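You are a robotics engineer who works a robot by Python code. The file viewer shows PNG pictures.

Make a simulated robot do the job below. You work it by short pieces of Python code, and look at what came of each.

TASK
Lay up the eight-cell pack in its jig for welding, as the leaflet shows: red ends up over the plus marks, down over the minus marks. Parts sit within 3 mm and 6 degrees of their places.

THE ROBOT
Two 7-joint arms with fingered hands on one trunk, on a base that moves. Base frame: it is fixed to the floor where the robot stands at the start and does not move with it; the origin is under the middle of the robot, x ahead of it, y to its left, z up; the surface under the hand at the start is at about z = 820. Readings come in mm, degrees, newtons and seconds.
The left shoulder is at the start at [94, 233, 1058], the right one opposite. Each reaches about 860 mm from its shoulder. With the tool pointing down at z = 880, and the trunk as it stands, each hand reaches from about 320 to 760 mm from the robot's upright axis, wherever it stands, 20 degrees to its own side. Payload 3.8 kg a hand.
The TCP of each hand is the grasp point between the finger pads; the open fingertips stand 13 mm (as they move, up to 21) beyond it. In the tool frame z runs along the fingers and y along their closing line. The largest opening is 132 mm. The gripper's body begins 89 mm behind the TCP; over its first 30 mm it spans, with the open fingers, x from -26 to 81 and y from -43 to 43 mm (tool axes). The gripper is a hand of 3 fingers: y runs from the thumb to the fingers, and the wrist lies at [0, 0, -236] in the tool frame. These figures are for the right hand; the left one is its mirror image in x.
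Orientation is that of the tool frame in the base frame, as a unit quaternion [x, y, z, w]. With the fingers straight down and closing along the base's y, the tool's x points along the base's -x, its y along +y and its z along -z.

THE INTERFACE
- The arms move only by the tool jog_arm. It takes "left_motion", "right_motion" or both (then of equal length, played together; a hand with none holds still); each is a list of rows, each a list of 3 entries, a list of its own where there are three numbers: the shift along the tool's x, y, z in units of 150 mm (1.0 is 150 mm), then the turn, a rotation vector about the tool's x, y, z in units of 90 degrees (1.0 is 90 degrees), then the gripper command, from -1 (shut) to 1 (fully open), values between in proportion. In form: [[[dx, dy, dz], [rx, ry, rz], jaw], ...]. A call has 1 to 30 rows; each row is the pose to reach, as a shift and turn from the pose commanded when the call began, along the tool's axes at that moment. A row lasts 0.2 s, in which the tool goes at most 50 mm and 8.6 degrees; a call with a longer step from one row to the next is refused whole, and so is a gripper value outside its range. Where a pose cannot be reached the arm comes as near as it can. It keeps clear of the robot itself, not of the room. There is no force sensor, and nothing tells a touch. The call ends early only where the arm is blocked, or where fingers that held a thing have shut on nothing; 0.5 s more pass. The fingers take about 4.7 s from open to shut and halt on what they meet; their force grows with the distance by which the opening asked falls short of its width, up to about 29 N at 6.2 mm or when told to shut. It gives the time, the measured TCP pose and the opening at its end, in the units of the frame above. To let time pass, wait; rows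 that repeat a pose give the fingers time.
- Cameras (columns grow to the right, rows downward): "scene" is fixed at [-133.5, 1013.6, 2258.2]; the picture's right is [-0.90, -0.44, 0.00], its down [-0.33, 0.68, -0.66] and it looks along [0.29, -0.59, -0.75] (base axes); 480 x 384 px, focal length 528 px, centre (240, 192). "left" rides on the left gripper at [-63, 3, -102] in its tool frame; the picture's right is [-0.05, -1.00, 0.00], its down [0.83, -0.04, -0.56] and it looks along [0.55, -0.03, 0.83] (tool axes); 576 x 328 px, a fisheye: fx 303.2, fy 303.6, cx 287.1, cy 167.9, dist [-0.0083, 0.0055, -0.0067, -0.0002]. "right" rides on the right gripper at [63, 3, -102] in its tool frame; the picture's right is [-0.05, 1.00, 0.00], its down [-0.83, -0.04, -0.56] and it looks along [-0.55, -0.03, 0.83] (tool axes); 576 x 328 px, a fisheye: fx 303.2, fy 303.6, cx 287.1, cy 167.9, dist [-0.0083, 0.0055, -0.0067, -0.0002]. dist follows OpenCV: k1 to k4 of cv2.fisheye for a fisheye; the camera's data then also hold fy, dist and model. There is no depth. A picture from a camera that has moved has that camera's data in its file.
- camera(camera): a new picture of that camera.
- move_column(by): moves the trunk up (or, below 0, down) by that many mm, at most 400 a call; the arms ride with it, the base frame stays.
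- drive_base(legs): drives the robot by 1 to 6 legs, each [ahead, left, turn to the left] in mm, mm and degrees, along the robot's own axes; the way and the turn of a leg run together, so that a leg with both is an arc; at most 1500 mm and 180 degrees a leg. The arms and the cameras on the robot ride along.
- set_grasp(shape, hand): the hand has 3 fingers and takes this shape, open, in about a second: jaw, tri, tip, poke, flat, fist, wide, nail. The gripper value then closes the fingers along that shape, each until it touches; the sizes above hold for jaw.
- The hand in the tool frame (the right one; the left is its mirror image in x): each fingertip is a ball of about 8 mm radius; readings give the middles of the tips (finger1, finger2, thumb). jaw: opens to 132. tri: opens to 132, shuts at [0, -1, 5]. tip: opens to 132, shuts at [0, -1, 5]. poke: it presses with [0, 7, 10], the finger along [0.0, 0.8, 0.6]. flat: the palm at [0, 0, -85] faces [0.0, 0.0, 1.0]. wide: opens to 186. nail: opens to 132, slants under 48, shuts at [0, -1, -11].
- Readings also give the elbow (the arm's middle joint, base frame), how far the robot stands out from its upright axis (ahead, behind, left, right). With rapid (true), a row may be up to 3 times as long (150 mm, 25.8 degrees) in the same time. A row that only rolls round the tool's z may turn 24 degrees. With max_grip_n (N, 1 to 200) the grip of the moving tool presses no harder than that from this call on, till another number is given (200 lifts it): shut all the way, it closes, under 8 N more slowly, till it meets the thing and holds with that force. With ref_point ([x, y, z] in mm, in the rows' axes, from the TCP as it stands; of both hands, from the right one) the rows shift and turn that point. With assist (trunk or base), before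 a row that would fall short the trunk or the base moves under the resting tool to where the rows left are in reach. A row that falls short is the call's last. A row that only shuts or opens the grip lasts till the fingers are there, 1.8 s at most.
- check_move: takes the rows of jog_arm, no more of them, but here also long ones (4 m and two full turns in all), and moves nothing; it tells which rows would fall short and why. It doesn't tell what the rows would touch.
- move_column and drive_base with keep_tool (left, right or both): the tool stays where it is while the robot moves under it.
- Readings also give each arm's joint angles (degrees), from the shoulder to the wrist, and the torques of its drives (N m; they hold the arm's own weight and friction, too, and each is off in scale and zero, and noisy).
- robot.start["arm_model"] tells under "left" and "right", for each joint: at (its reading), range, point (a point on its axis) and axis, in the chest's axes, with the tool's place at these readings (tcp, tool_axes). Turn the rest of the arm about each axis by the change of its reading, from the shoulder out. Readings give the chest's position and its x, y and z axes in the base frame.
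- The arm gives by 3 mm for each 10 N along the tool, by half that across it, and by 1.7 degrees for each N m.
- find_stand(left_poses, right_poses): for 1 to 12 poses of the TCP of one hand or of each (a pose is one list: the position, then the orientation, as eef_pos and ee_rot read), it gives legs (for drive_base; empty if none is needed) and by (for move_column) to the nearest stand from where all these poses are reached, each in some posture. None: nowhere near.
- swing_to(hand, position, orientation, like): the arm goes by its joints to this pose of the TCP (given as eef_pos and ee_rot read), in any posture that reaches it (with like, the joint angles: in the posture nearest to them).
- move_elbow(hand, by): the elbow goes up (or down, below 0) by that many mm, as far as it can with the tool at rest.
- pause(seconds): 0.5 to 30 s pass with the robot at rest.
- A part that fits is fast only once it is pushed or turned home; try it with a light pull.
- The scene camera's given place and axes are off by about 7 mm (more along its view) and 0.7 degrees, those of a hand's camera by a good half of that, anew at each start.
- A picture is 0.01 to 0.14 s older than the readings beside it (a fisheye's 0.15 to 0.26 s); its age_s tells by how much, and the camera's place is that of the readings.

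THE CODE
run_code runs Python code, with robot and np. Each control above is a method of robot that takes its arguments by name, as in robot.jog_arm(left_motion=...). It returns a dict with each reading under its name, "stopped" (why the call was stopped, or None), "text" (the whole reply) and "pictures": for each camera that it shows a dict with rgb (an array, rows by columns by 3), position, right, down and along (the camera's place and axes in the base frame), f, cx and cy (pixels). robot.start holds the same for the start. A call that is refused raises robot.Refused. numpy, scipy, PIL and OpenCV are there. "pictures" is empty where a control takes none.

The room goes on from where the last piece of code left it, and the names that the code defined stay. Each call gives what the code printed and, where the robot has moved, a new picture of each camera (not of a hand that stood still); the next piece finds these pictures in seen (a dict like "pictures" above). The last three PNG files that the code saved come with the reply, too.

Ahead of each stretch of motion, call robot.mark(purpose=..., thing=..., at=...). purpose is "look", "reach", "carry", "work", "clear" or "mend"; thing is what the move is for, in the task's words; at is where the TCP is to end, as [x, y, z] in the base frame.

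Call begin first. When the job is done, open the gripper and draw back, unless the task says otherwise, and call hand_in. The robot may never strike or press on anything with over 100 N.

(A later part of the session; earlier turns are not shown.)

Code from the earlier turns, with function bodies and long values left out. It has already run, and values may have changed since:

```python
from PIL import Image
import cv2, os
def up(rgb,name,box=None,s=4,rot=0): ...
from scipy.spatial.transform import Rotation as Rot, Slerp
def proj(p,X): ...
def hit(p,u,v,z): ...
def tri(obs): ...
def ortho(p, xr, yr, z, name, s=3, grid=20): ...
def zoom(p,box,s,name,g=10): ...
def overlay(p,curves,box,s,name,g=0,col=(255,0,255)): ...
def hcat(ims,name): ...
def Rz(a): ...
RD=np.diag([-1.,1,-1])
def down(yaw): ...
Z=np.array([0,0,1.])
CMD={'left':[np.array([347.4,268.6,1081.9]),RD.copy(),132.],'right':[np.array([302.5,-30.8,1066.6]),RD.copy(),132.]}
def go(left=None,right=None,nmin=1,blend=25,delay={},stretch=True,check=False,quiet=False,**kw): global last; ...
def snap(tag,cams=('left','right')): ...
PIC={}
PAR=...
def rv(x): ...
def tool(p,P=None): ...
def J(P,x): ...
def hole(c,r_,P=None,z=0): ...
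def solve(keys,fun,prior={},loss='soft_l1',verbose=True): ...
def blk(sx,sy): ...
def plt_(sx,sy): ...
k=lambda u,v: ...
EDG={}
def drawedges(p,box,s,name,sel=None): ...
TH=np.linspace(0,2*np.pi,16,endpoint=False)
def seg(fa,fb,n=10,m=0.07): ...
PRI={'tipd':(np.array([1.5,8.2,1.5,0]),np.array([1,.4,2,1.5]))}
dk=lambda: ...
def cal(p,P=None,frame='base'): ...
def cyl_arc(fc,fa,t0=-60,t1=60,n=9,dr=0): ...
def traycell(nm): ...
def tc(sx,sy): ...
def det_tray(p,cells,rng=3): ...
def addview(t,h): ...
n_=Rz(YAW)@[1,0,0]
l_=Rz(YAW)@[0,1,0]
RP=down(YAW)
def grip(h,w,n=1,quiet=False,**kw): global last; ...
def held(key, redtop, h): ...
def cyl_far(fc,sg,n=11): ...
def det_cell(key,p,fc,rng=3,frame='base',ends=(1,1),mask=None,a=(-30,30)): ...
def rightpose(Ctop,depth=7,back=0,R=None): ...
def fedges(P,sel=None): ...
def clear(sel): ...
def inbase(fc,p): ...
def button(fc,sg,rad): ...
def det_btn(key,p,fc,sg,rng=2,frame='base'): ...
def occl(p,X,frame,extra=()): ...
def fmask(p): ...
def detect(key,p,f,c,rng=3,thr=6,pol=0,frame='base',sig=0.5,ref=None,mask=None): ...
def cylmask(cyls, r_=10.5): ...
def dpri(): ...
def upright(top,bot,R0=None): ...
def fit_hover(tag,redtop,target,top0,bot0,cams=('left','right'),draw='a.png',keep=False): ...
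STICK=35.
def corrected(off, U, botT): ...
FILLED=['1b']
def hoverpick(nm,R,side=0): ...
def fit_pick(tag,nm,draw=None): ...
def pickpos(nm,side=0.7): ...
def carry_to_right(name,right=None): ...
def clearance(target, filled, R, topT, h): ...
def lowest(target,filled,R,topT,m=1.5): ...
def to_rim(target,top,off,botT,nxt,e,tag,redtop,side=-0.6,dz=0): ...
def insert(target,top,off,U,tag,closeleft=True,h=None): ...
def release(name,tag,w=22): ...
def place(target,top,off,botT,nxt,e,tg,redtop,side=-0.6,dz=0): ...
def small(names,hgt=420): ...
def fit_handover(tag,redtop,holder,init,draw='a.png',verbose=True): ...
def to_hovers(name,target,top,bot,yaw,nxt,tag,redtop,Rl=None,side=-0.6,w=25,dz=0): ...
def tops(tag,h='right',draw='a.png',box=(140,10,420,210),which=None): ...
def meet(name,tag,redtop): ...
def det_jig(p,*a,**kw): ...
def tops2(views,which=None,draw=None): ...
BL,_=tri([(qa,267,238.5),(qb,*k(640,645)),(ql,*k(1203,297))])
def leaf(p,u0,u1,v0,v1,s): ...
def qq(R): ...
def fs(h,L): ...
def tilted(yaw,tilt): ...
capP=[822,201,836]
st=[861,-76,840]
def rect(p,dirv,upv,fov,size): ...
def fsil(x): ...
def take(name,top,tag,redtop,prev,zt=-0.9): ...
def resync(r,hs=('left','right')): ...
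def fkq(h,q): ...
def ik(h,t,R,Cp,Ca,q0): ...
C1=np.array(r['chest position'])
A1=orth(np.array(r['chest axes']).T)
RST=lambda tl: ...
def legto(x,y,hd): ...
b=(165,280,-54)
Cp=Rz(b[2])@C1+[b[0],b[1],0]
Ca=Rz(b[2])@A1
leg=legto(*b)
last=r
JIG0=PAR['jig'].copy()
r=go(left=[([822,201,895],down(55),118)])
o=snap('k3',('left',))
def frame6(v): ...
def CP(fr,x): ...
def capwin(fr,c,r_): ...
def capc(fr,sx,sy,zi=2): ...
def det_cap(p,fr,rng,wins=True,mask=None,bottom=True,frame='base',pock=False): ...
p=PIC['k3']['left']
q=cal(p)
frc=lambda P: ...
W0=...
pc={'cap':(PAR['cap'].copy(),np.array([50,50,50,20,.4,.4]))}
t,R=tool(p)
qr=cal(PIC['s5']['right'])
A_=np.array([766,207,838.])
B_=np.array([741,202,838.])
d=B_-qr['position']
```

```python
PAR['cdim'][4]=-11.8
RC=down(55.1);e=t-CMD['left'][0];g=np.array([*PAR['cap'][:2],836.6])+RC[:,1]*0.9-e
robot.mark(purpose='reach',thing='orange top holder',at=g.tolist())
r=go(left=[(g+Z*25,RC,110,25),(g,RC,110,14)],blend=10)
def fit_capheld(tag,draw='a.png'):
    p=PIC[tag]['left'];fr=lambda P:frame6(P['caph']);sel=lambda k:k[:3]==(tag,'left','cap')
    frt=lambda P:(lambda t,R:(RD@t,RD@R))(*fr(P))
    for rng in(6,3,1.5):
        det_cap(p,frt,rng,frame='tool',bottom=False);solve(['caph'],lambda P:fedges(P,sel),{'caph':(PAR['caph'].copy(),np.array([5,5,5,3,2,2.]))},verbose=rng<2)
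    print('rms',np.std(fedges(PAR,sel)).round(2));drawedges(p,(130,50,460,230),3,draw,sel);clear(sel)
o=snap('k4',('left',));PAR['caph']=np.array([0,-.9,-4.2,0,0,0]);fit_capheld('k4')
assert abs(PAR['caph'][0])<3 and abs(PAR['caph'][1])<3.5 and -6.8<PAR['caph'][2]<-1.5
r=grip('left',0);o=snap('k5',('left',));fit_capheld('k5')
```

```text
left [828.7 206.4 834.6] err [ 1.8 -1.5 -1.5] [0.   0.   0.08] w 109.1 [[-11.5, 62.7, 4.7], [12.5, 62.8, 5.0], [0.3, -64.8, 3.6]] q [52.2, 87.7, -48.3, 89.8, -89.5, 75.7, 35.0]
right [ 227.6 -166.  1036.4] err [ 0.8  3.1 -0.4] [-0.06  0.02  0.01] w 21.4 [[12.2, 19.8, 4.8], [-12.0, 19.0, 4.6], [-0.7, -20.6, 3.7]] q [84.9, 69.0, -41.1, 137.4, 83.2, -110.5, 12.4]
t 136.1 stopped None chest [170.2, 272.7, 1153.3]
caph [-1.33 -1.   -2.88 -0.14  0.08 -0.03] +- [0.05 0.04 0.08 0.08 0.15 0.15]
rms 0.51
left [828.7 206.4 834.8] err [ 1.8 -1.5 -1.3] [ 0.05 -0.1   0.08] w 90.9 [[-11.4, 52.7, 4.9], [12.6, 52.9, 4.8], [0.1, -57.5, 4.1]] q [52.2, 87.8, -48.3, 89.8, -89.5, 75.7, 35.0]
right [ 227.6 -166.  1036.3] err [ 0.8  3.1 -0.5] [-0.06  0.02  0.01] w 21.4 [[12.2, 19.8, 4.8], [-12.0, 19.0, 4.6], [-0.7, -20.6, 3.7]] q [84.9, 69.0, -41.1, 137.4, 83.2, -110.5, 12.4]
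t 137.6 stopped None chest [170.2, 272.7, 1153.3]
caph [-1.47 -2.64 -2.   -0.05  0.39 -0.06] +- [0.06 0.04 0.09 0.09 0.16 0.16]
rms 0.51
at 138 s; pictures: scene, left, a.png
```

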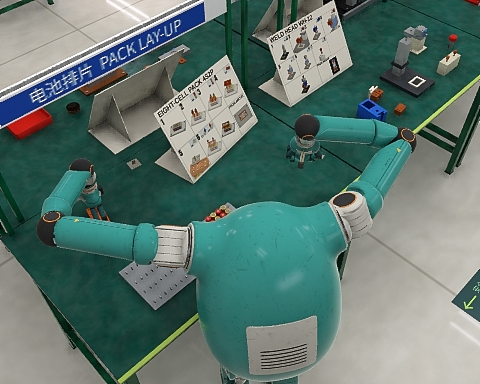

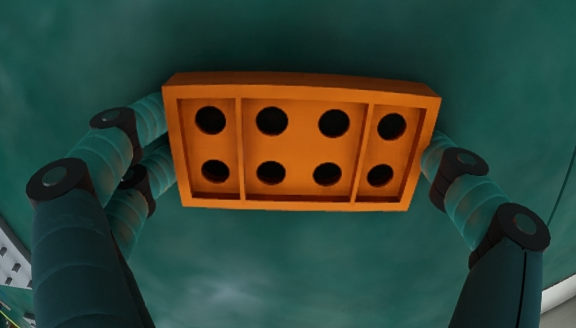

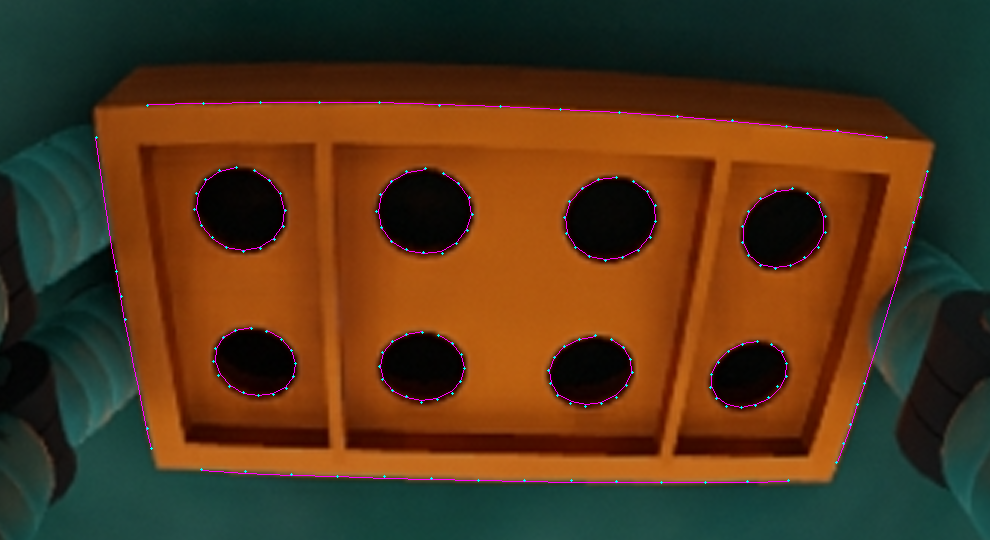

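```python
PAR['jig']=JIG0+[-1.5,3,0,0]
def capT(P=None):
    P=P or PAR;t,R=frame6(P['caph']);return RD@t,RD@R
tc_,Rc_=capT();RJ=Rz(PAR['jig'][3])@Rc_.T;tJ=J(PAR,[0,0,35+11.8+11])-RJ@tc_
t0,R0=CMD['left'][:2]
wl=[(t0+Z*20,R0,0,20),(t0+Z*75-n_*30,R0,0),(tJ+Z*28+n_*15,RJ,0),(tJ+Z*14,RJ,0,20),(tJ,RJ,0,12)]
rr=go(left=wl,check=True,blend=12)
assert 'every row' in rr['text']
robot.mark(purpose='carry',thing='orange top holder, onto the cells',at=(tJ-Z*22).tolist())
r=go(left=wl,blend=12)
o=snap('k6',('left','right','scene'));up(o['left']['rgb'],'a.png',None,2.5)
```

```text
15 rows: every row is in reach
left fingertips at the last pose, as now bent (base frame): [[457.0, 116.0, 918.0], [435.0, 124.0, 918.0], [408.0, 17.0, 920.0]]
left [428.1  71.7 923.3] err [ 0.9  1.2 -0.9] [-0.05  0.23 -0.17] w 90.8 [[-11.4, 52.7, 4.9], [12.6, 52.9, 4.8], [0.1, -57.5, 4.1]] q [84.6, 50.2, -59.5, 132.0, -93.2, 98.3, 41.8]
right [ 227.7 -166.1 1036.2] err [ 0.9  3.  -0.6] [-0.04  0.   -0.08] w 21.4 [[12.2, 19.8, 4.8], [-12.0, 19.0, 4.6], [-0.7, -20.6, 3.7]] q [84.7, 69.0, -41.2, 137.4, 83.1, -110.4, 12.4]
t 141.0 stopped None chest [169.5, 272.7, 1152.6]
at 141 s; pictures: scene, left, a.png
```

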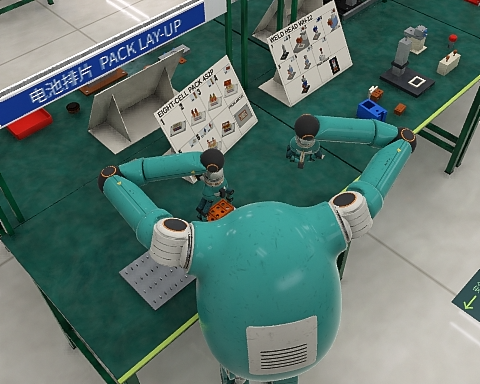

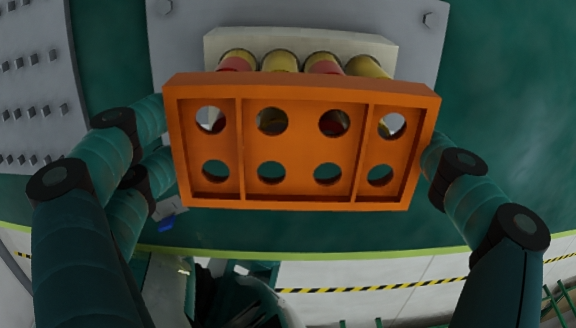

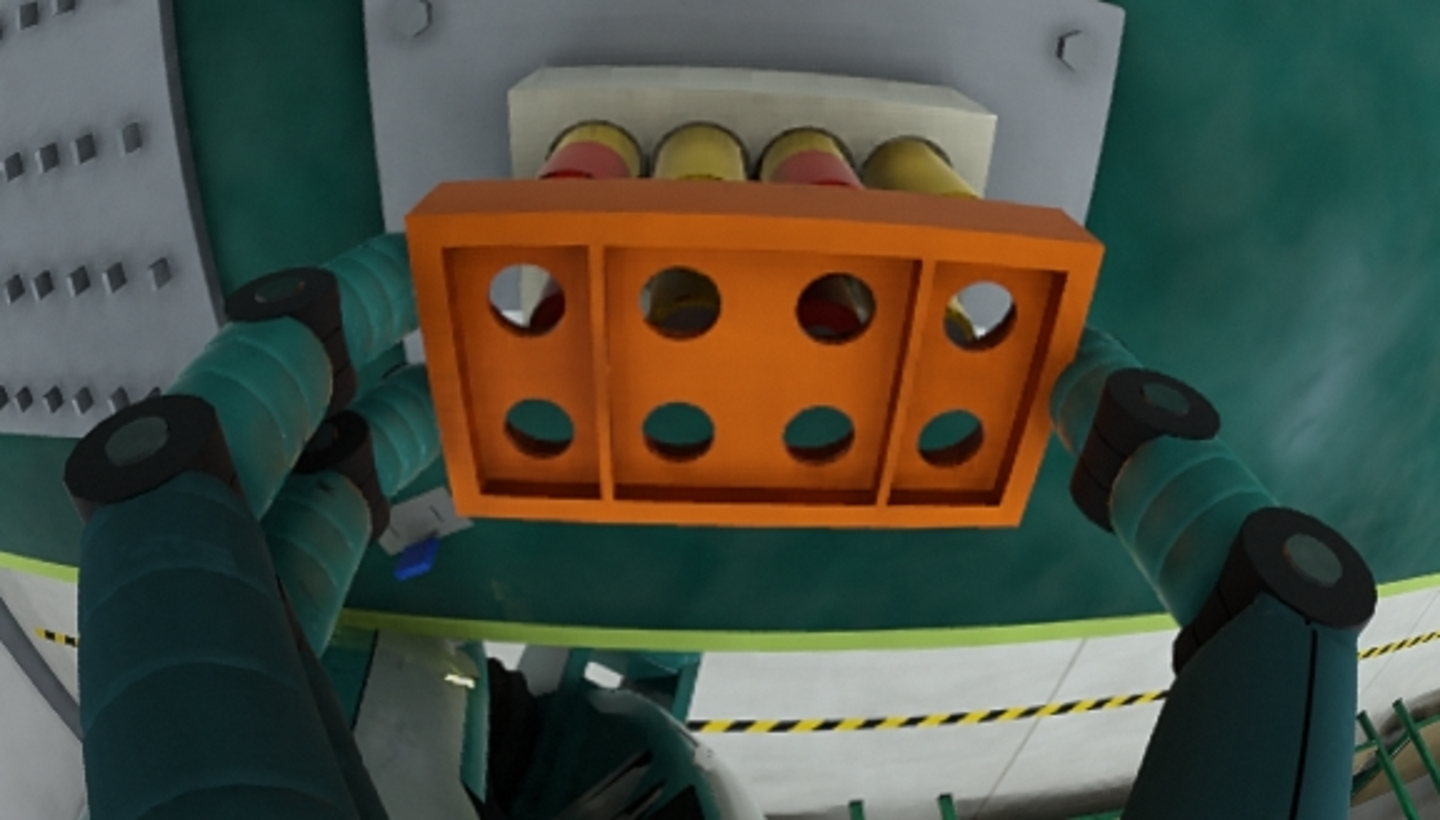

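```python
def boxmask(t,R,lo,hi,pad=1.5):
    lo=np.array(lo)-pad;hi=np.array(hi)+pad
    def m(X,q):
        o_=(q['position']-t)@R;d=(X-t)@R-o_
        with np.errstate(divide='ignore',invalid='ignore'):a=(lo-o_)/d;b=(hi-o_)/d
        tn=np.minimum(a,b).max(1);tf=np.maximum(a,b).min(1);return ~((tn<tf)&(tn<1)&(tf>0))
    return m
def both(*ms): return lambda X,q:np.all([m(X,q) for m in ms if m],axis=0)
def blkb(sx,sy): return lambda P:J(P,[sx*P['blk'][1],sy*P['blk'][0],P['plate'][2]])
def det_jig2(p,rng,m):
    kk=(p['tag'],p['cam']);st_=[(hole(int(f[0]),f[1],z=3),hole(int(f[0]),f[1],z=STICK-3)) for f in FILLED];mm=both(m,cylmask(st_))
    bm=boxmask(PAR['jig'][:3],Rz(PAR['jig'][3]),[-29.5,-52.4,-33],[29.5,52.4,0],-0.6)
    det_jig(p,rng,[],mask=both(mm,bm));loc=(cal(p)['position']-PAR['jig'][:3])@Rz(PAR['jig'][3]);ref=lambda P:J(P,[0,0,0])
    if loc[0]>45:
        detect(kk+('top',2),p,seg(blk(1,1),blk(1,-1),14),'R',min(rng,2),3,-1,sig=0.8,ref=ref,mask=mm)
        detect(kk+('bb',),p,seg(blkb(1,1),blkb(1,-1),14),'RB',rng,3,-1,sig=0.8,ref=ref,mask=mm)
        if kk+('bb',) in EDG:EDG[kk+('bb',)]['c']='x'
    for c in(1,3):
        r_='b' if loc[0]>0 else 'f';fb=lambda P,c=c,r_=r_:(hole(c,r_,P,STICK-32.5),Z)
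        detect(kk+('ry',c),p,cyl_arc(fb,lambda P:P['cell'][2],-50,50),'G',rng,6,0,sig=1.0,mask=m)
def fit_capover(tag,draw='a.png',update=True):
    fit_capheld(tag,None);p=PIC[tag]['left'];t,R=tool(p);a,b=capT();tc2,Rc2=t+R@a,R@b
    m=boxmask(tc2,Rc2,[-26.7,-49.4,-11.8],[26.7,49.4,4.8]);addview(tag,'left');dpri();sel=lambda k:k[0]==tag
    pri=dict(PRI,jig=(PAR['jig'].copy(),np.array([3,3,2,.5])))
    for rng in(6,3,1.5):
        det_jig2(p,rng,m);solve(['d_'+tag+'left']+(['jig'] if update else []),lambda P:fedges(P,sel),pri,verbose=False)
    t,R=tool(p);tc2,Rc2=t+R@a,R@b;Rj=Rz(PAR['jig'][3]);off=tc2-J(PAR,[0,0,35]);rot=np.degrees(Rot.from_matrix(Rc2@Rj.T).as_rotvec())
    print('rms',np.std(fedges(PAR,sel)).round(2),'jig',PAR['jig'].round(2),'d',PAR['d_'+tag+'left'].round(2),'\ncap floor - cell tops (n,l,z)',(off@Rj).round(2),'rot (n,l,z)',(rot@Rj).round(2))
    drawedges(p,(130,0,460,230),3.6,draw,sel);clear(sel);return off,rot
off,rot=fit_capover('k6')
```

```text
caph [-1.49 -2.73 -2.06 -0.04  0.38 -0.21] +- [0.06 0.04 0.1  0.09 0.16 0.16]
rms 0.7
rms 0.25 jig [422.19  67.33 861.62 -20.49] d [ 0.18  0.08  0.38 -0.18  0.04  0.04] 
cap floor - cell tops (n,l,z) [ 2.58  2.6  24.85] rot (n,l,z) [-0.27 -0.01  0.08]
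at 141 s; pictures: a.png
```

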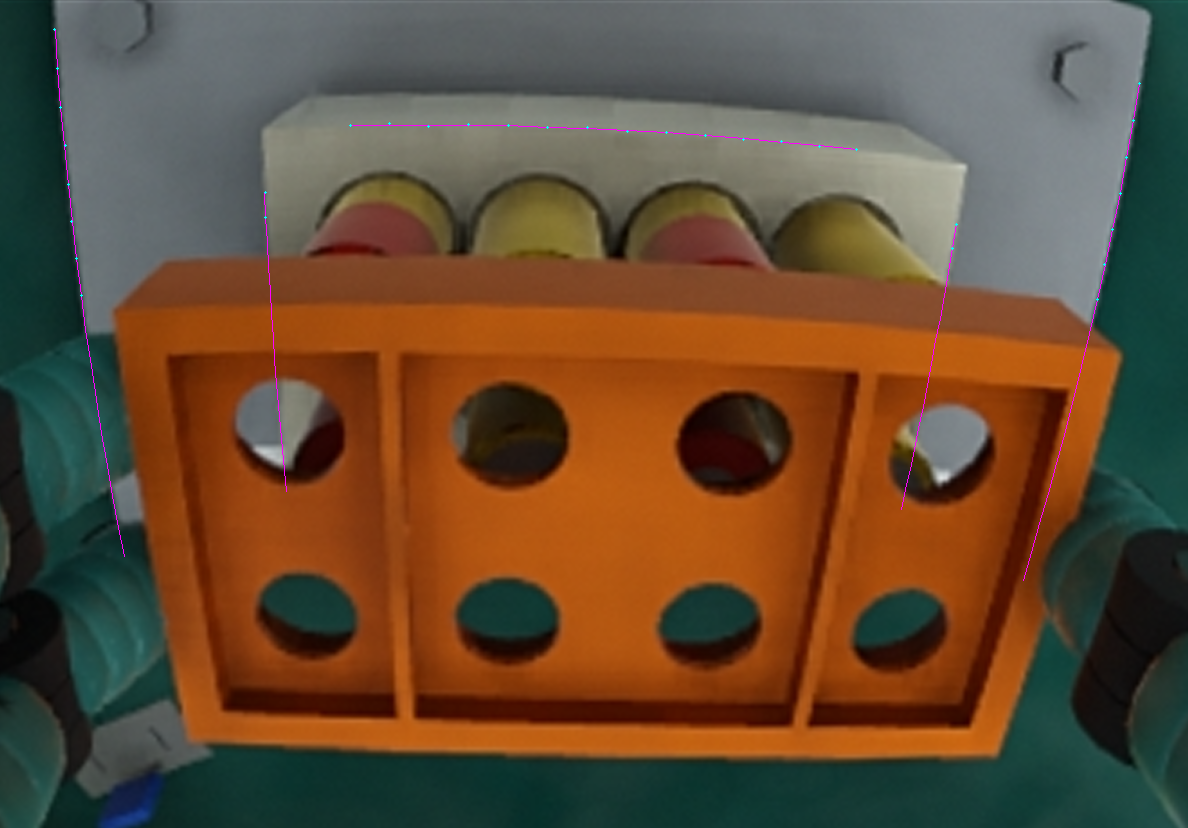

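```python
def det_jig2(p,rng,m,m0=None):
    kk=(p['tag'],p['cam']);st_=[(hole(int(f[0]),f[1],z=6),hole(int(f[0]),f[1],z=STICK-3)) for f in FILLED];mm=both(m,cylmask(st_))
    bm=boxmask(PAR['jig'][:3],Rz(PAR['jig'][3]),[-29.5,-52.4,-33],[29.5,52.4,0],-0.6)
    det_jig(p,rng,[],mask=both(mm,bm));loc=(cal(p)['position']-PAR['jig'][:3])@Rz(PAR['jig'][3]);ref=lambda P:J(P,[0,0,0])
    if loc[0]>45:
        detect(kk+('top',2),p,seg(blk(1,1),blk(1,-1),14),'R',min(rng,2),3,-1,sig=0.8,ref=ref,mask=mm)
        for sy in(1,-1):detect(kk+('ts',sy),p,seg(blk(1,sy),blk(0,sy),12,0.12),'R',rng,6,-1,ref=ref,mask=mm)
        if rng<4:detect(kk+('bb',),p,seg(blkb(1,1),blkb(1,-1),14),'R',rng,4,-1,sig=0.8,ref=ref,mask=m)
    for c in(1,3):
        r_='b' if loc[0]>0 else 'f';fb=lambda P,c=c,r_=r_:(hole(c,r_,P,STICK-32.5),Z)
        if rng<4:detect(kk+('ry',c),p,cyl_arc(fb,lambda P:P['cell'][2],-50,50),'G',rng,6,0,sig=1.2,mask=m)
def modelcurves():
    T=np.linspace(0,2*np.pi,40);ci=np.stack([np.cos(T),np.sin(T),0*T],1)
    return [hole(c,'b',z=z)+9.2*ci for c in range(1,5) for z in(13.2,35)]+[hole(c,'f',z=35)+rr_*ci for c in range(1,5) for rr_ in(9.2,4.4 if c%2 else 7.3)]
off,rot=fit_capover('k6',None)
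p=PIC['k6']['left'];I1=overlay(cal(p),modelcurves(),(180,20,420,150),3.8,None)
t0,R0=CMD['left'][:2]
assert np.linalg.norm(off[:2])<5
r=go(left=[(t0-off+Z*13.3,R0,0,6)],quiet=True);o=snap('k7',('left',));off,rot=fit_capover('k7','b.png')
hcat([I1,overlay(cal(o['left']),modelcurves(),(180,20,420,150),3.8,None)],'a.png');os.remove('b.png')
```

```text
caph [-1.51 -2.73 -2.1  -0.03  0.35 -0.17] +- [0.06 0.04 0.1  0.09 0.16 0.16]
rms 0.68
rms 0.21 jig [422.09  67.19 861.26 -20.52] d [ 0.01  0.01  0.06 -0.18  0.07  0.01] 
cap floor - cell tops (n,l,z) [ 2.47  2.64 24.85] rot (n,l,z) [-0.32  0.05  0.09]
caph [-1.45 -2.73 -1.94 -0.07  0.49 -0.25] +- [0.06 0.04 0.1  0.09 0.16 0.17]
rms 0.61
rms 0.29 jig [421.91  66.68 862.66 -20.54] d [ 0.01  0.04 -0.21 -0.13  0.09  0.01] 
cap floor - cell tops (n,l,z) [-0.1  -0.07 13.75] rot (n,l,z) [-0.18  0.01  0.07]
at 142 s; pictures: scene, left, a.png
```

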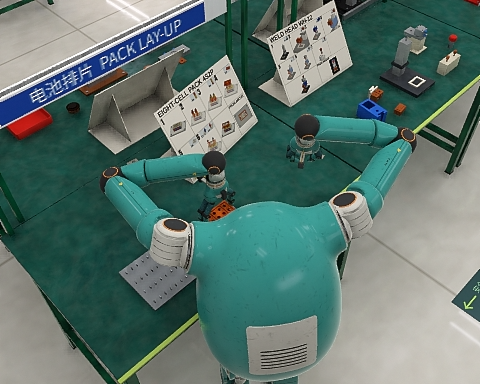

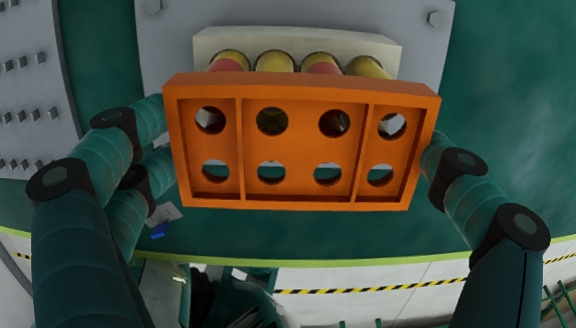

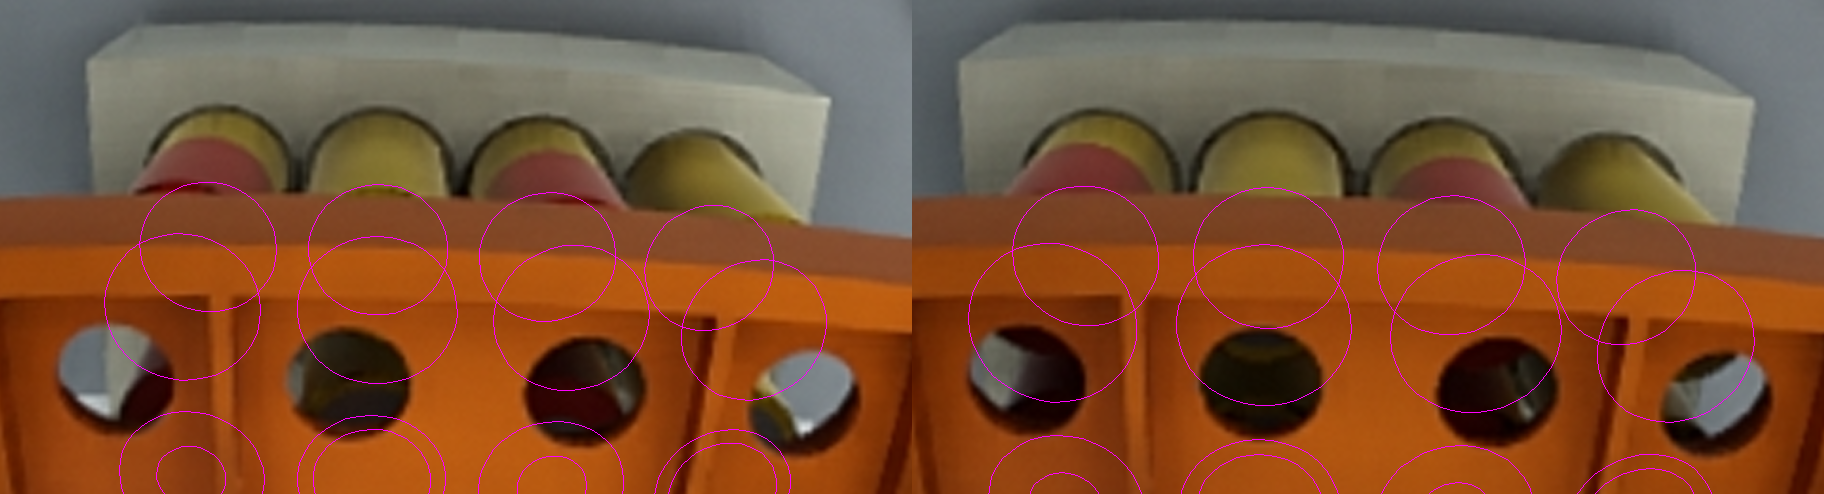

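```python
PAR['jig'][:3]+=n_*5.7
off,rot=fit_capover('k6',None);I1=overlay(cal(PIC['k6']['left']),modelcurves(),(180,20,420,150),3.8,None)
off,rot=fit_capover('k7','b.png')
hcat([I1,overlay(cal(PIC['k7']['left']),modelcurves(),(180,20,420,150),3.8,None)],'a.png')
Image.open('b.png').crop((0,0,1188,420)).save('b.png')
```

```text
caph [-1.49 -2.73 -2.06 -0.04  0.38 -0.21] +- [0.06 0.04 0.1  0.09 0.16 0.16]
rms 0.7
rms 0.33 jig [427.68  65.16 861.43 -20.66] d [-0.03 -0.03  0.19 -0.22 -0.12  0.04] 
cap floor - cell tops (n,l,z) [-3.47  2.52 24.84] rot (n,l,z) [-0.26 -0.18  0.25]
caph [-1.45 -2.73 -1.94 -0.07  0.49 -0.25] +- [0.06 0.04 0.1  0.09 0.16 0.17]
rms 0.61
rms 0.26 jig [426.85  64.87 862.75 -20.64] d [ 0.06  0.02 -0.2  -0.19 -0.13 -0.01] 
cap floor - cell tops (n,l,z) [-5.3  -0.12 13.66] rot (n,l,z) [-0.15 -0.21  0.16]
at 142 s; pictures: a.png, b.png
```

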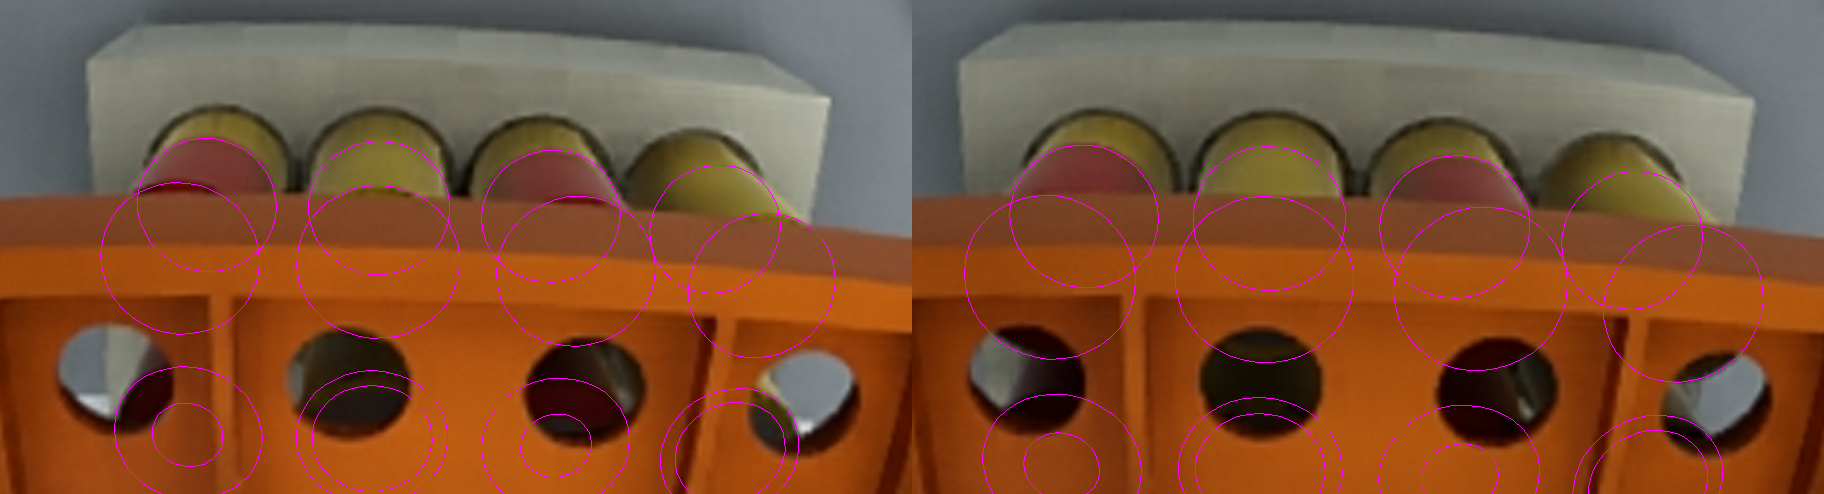

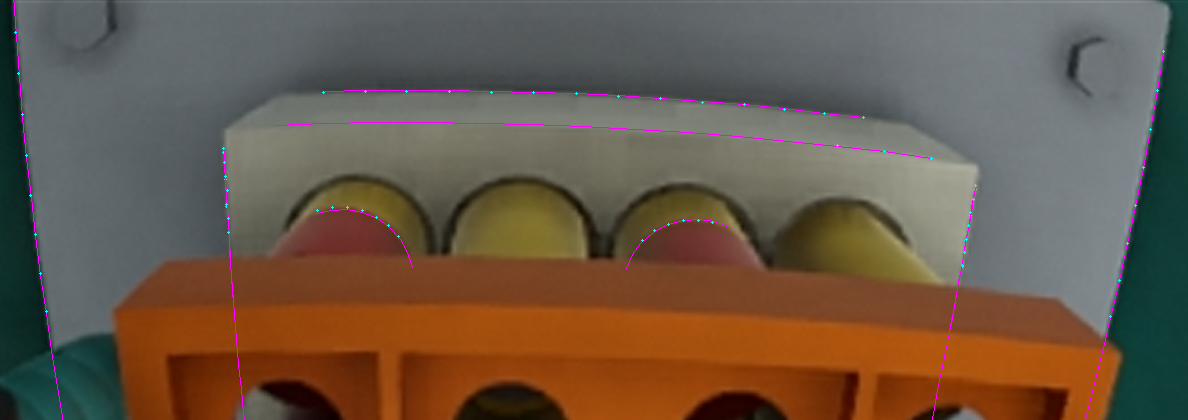

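```python
t0,R0=CMD['left'][:2]
r=go(left=[(t0-off*[1,1,0],R0,0,5)],quiet=True);o=snap('k8',('left',));off,rot=fit_capover('k8',None)
overlay(cal(o['left']),modelcurves(),(180,20,420,200),3.8,'a.png');print(r['left_joint torques'])
```

```text
caph [-1.56 -2.88 -1.51 -0.03  0.43 -0.34] +- [0.06 0.04 0.1  0.09 0.16 0.16]
rms 0.7
rms 0.3 jig [428.68  64.63 864.61 -20.62] d [-0.12  0.02 -0.27 -0.23  0.01 -0.01] 
cap floor - cell tops (n,l,z) [-3.04 -0.61 11.94] rot (n,l,z) [-0.16 -0.16  0.12]
[11.04, 4.97, 5.29, 0.48, -0.29, -0.06, -0.05]
at 142 s; pictures: scene, left, a.png
```

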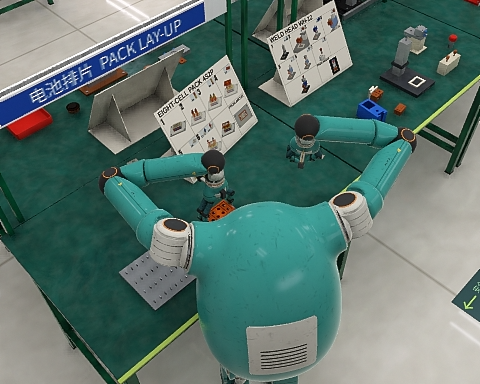

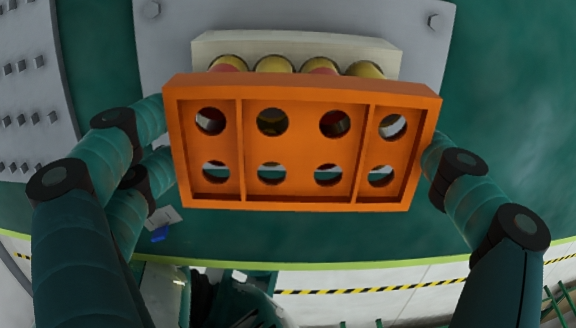

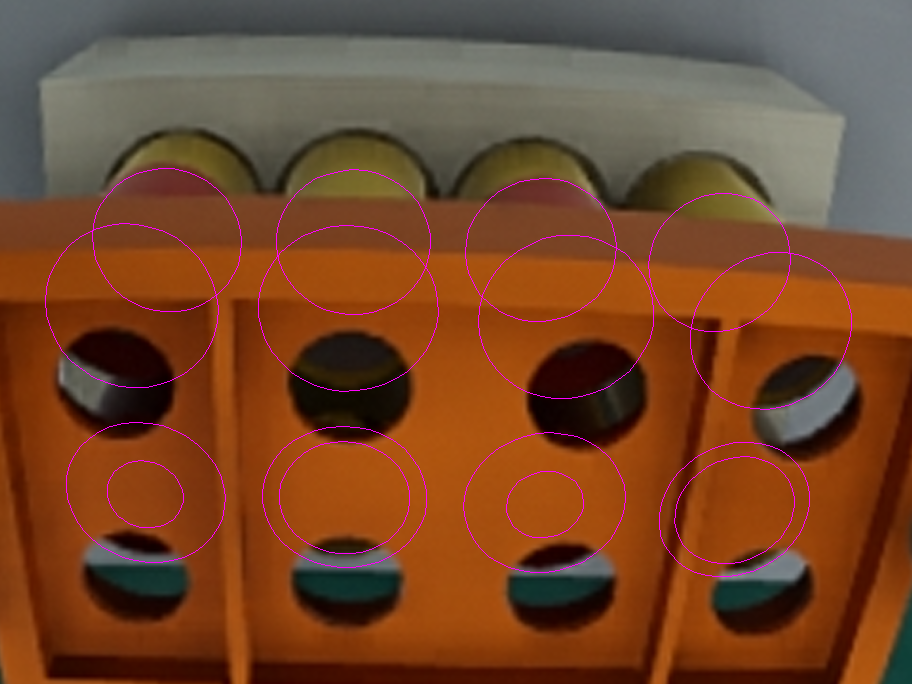

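```python
t0,R0=CMD['left'][:2]
r=go(left=[(t0+Z*2.5+n_*0.5,R0,0,3),(t0+Z*2.5+n_*1.8+l_*0.4,R0,0,3)],blend=0);o=snap('k9',('left',));off,rot=fit_capover('k9',None)
overlay(cal(o['left']),modelcurves(),(180,20,420,200),3.2,'a.png');print(r['left_joint torques'])
```

```text
left [432.   68.1 916. ] err [1.2 1.2 0.8] [-0.05  0.23 -0.05] w 90.1 [[-11.4, 52.7, 4.9], [12.6, 52.9, 4.8], [0.1, -57.5, 4.1]] q [83.7, 50.2, -60.2, 131.1, -94.7, 97.8, 40.6]
right [ 227.7 -166.  1036.4] err [ 0.9  3.1 -0.4] [-0.06  0.02  0.01] w 21.4 [[12.2, 19.8, 4.8], [-12.0, 19.0, 4.6], [-0.7, -20.6, 3.7]] q [84.7, 69.0, -41.2, 137.4, 83.1, -110.4, 12.4]
t 143.0 stopped None chest [169.5, 272.8, 1152.6]
caph [-1.48 -2.88 -1.79  0.01  0.22 -0.41] +- [0.06 0.04 0.1  0.09 0.16 0.16]
rms 0.63
rms 0.25 jig [429.12  65.78 866.56 -20.54] d [-0.03 -0.08 -0.28 -0.2   0.09 -0.03] 
cap floor - cell tops (n,l,z) [-0.22 -0.64 11.54] rot (n,l,z) [-0.47 -0.18  0.15]
[12.18, 4.87, 6.3, 0.78, -0.04, -0.05, -0.02]
at 143 s; pictures: scene, a.png
```

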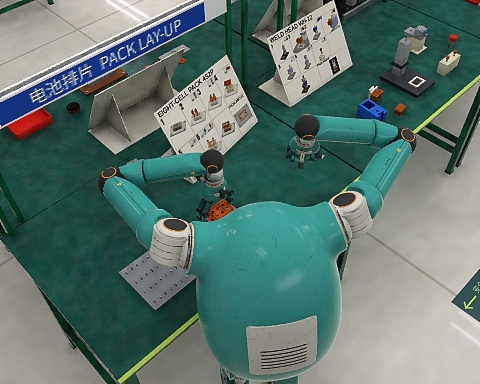

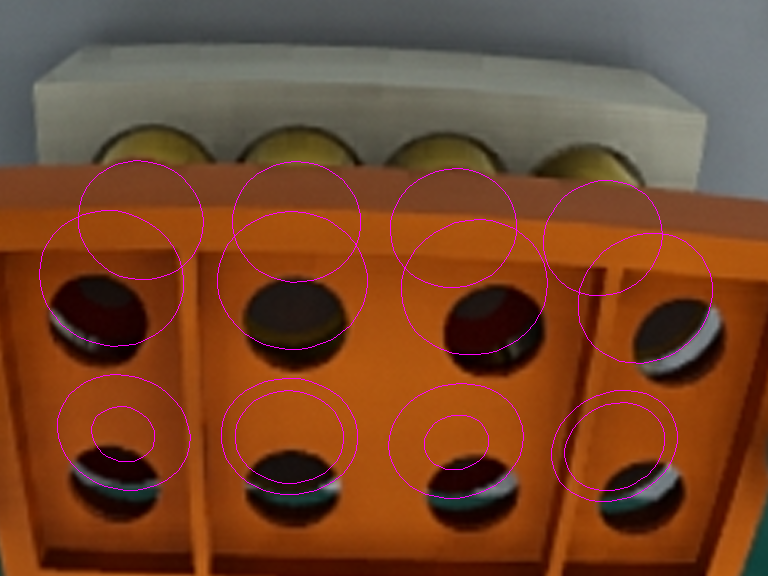

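```python
t0,R0=CMD['left'][:2]
r=go(left=[(t0-Z*11+l_*0.5,R0,0,3)],blend=0);o=snap('k10',('left',));PAR['jig'][2]-=2.5;off,rot=fit_capover('k10','b.png')
overlay(cal(o['left']),modelcurves(),(180,20,420,200),3.2,'a.png');print(r['left_joint torques']);small(['b.png','a.png'],560)
```

```text
left [432.   67.7 904.4] err [1.  0.3 0.2] [-0.14  0.36 -0.05] w 89.7 [[-11.4, 52.7, 4.9], [13.0, 51.2, 5.2], [0.1, -57.5, 4.1]] q [82.4, 50.2, -61.1, 131.1, -96.5, 97.0, 40.1]
right [ 227.4 -166.  1036.5] err [ 0.6  3.1 -0.3] [-0.06  0.02  0.01] w 21.4 [[12.2, 19.8, 4.8], [-12.0, 19.0, 4.6], [-0.7, -20.6, 3.7]] q [84.7, 69.0, -41.2, 137.4, 83.1, -110.4, 12.4]
t 144.1 stopped None chest [169.1, 272.8, 1152.7]
caph [-1.42 -2.95 -1.19 -0.03  0.37 -0.55] +- [0.08 0.05 0.12 0.11 0.19 0.19]
rms 1.1
rms 0.23 jig [427.28  65.24 863.77 -20.43] d [ 0.13  0.04  0.05 -0.19  0.09 -0.04] 
cap floor - cell tops (n,l,z) [1.57 0.84 3.97] rot (n,l,z) [-0.4  -0.25  0.01]
[11.8, 5.15, 5.3, 0.38, -0.1, 0.4, 0.0]
at 144 s; pictures: scene, left, v.png
```

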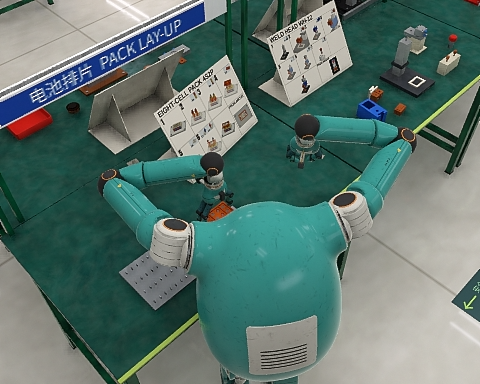

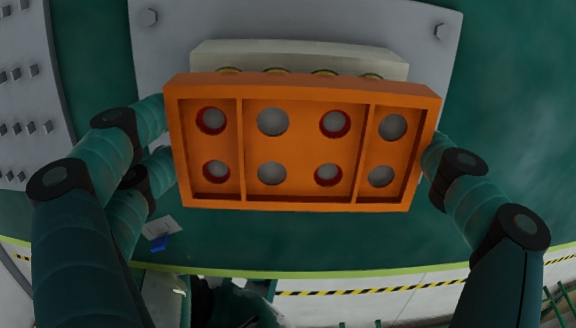

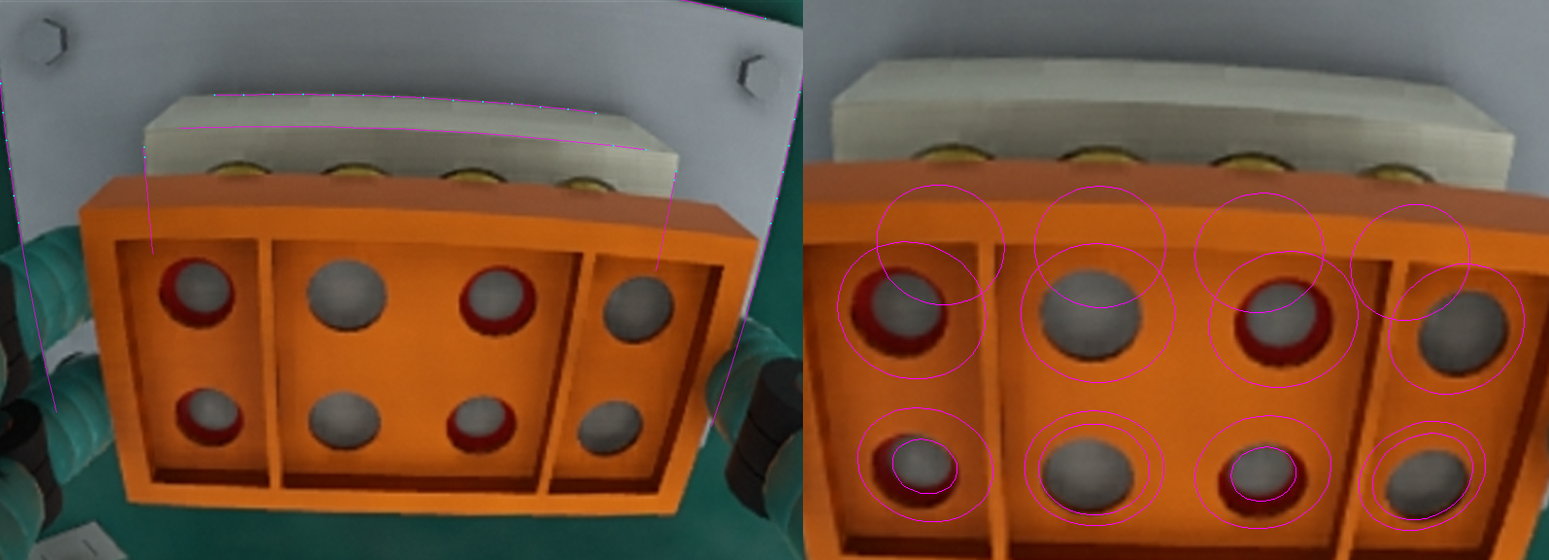

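```python
t0,R0=CMD['left'][:2];t1=t0-Z*4.5-n_*1.0-l_*0.5
robot.mark(purpose='work',thing='orange top holder, pressed home',at=t1.tolist())
r=go(left=[(t1,R0,0,2)],blend=0);o=snap('k11',('left',));off,rot=fit_capover('k11','a.png')
print(r['left_joint torques']);small(['a.png'],560)
```

```text
left [429.9  68.  904. ] err [0.1 0.7 4.3] [ 0.07  0.21 -0.05] w 89.3 [[-11.4, 52.7, 4.9], [13.0, 51.2, 5.2], [0.1, -57.5, 4.1]] q [82.5, 49.7, -61.4, 130.8, -96.7, 97.2, 40.2]
right [ 227.3 -165.8 1036.2] err [ 0.5  3.3 -0.6] [-0.06  0.02  0.01] w 21.4 [[12.2, 19.8, 4.8], [-12.0, 19.0, 4.6], [-0.7, -20.6, 3.7]] q [84.6, 69.0, -41.2, 137.4, 83.0, -110.4, 12.4]
t 144.9 stopped None chest [169.0, 273.2, 1152.7]
caph [-1.24 -2.79  0.11 -0.07  0.44 -1.19] +- [0.09 0.06 0.15 0.12 0.2  0.2 ]
rms 1.09
rms 0.23 jig [426.73  65.54 864.69 -20.4 ] d [ 0.04 -0.02 -0.14 -0.16  0.05 -0.01] 
cap floor - cell tops (n,l,z) [1.26 0.36 2.51] rot (n,l,z) [-0.11 -1.   -0.07]
[9.09, 3.48, 3.13, 0.74, -0.11, -0.17, 0.08]
at 145 s; pictures: scene, v.png
```

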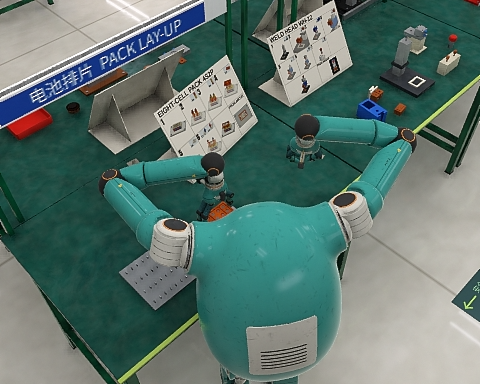

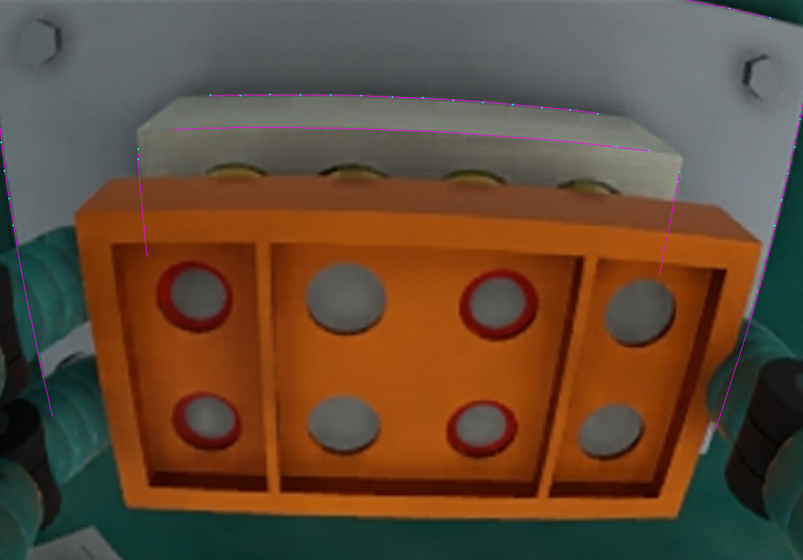

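```python
r=go(left=[(t1-Z*2.8-n_*0.6,R0,0,2)],blend=0);o=snap('k12',('left',));off,rot=fit_capover('k12','a.png')
print(r['left_joint torques']);os.remove('a.png')
hcat([zoom(PIC[t_]['left'],(180,95,360,200),3.3,None,0) for t_ in('k10','k11','k12')],'v.png')
```

```text
left [429.5  68.2 901.1] err [0.2 0.7 4.2] [ 0.01 -0.13 -0.17] w 89.2 [[-11.4, 52.7, 4.9], [13.0, 51.2, 5.2], [0.1, -57.5, 4.1]] q [82.4, 49.6, -61.6, 130.9, -97.1, 97.3, 40.4]
right [ 227.4 -165.7 1036.2] err [ 0.6  3.4 -0.6] [-0.06  0.02  0.01] w 21.4 [[12.2, 19.8, 4.8], [-12.0, 19.0, 4.6], [-0.7, -20.6, 3.7]] q [84.6, 69.0, -41.2, 137.4, 83.0, -110.4, 12.4]
t 145.6 stopped None chest [169.0, 273.2, 1152.7]
caph [-1.08 -2.99  0.89  0.05  0.31 -0.91] +- [0.09 0.06 0.14 0.12 0.2  0.19]
rms 1.17
rms 0.27 jig [426.62  65.32 863.67 -20.4 ] d [ 0.01  0.02  0.16 -0.05  0.02  0.  ] 
cap floor - cell tops (n,l,z) [1.12 0.41 2.49] rot (n,l,z) [-0.09 -0.91  0.03]
[8.17, 3.69, 2.23, 0.9, -0.04, -0.31, 0.0]
at 146 s; pictures: scene, v.png
```

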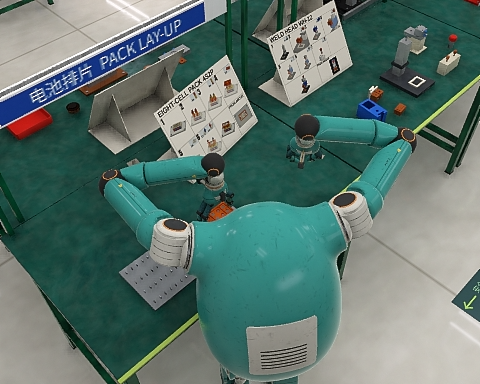

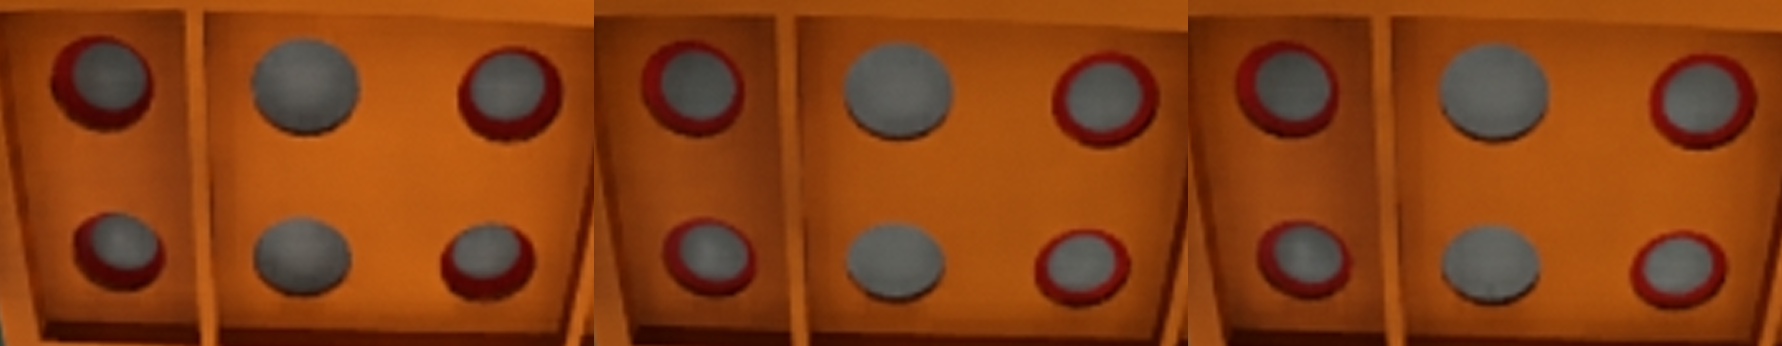

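```python
robot.mark(purpose='clear',thing='orange top holder',at=(CMD['left'][0]+Z*40).tolist())
r=grip('left',110);o=snap('k13',('left',));PAR['caph'][2]+=2;off,rot=fit_capover('k13',None)
ims=[]
for t_ in('k1','k2','k3'):
    ortho(cal(PIC[t_]['left']),(810,910),(-140,-40),821.5,'c.png',4.5,20);ims.append(Image.open('c.png').copy())
os.remove('c.png');hcat(ims,'a.png')
hcat([zoom(PIC['k3']['left'],(420,250,490,305),8,None,10),zoom(PIC['k1']['left'],(405,300,460,328),12,None,10),zoom(PIC['s1']['right'],(285,305,335,328),12,None,10)],'b.png')
print(tri([(cal(PIC['s5']['right']),*k(1380,328)),(cal(PIC['s7']['right']),544,145)]))
t,R=tool(PIC['s5']['left']);X,_=tri([(cal(PIC['s5']['right']),*k(1380,328)),(cal(PIC['s7']['right']),544,145)]);print((X-t)@R)
```

```text
left [430.1  68.5 896.9] err [0.8 1.  0. ] [ 0.05  0.09 -0.05] w 108.3 [[-12.0, 62.6, 5.2], [11.6, 63.0, 4.9], [-0.5, -64.4, 3.6]] q [81.9, 49.6, -62.0, 131.1, -97.8, 96.9, 40.4]
right [ 227.6 -166.  1036.7] err [ 0.8  3.1 -0.1] [-0.06  0.02  0.01] w 21.4 [[12.2, 19.8, 4.8], [-12.0, 19.0, 4.6], [-0.7, -20.6, 3.7]] q [84.7, 69.0, -41.2, 137.4, 83.1, -110.4, 12.4]
t 146.9 stopped None chest [169.4, 272.9, 1152.6]
caph [-0.82 -3.46  6.    0.02  0.47 -0.56] +- [0.06 0.05 0.09 0.1  0.16 0.15]
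rms 1.05
rms 0.29 jig [426.98  65.2  865.43 -20.38] d [-0.03  0.01 -0.26 -0.08  0.12 -0.01] 
cap floor - cell tops (n,l,z) [0.78 0.54 2.03] rot (n,l,z) [-0.05 -0.35  0.02]
(array([ 512.30685512,  277.2052043 , 1062.50761176]), [array([ 0.5, -1. ]), array([-0.6,  1.2])])
[  29.1437326    -2.14803801 -126.88301622]
at 147 s; pictures: scene, left, a.png, b.png
```

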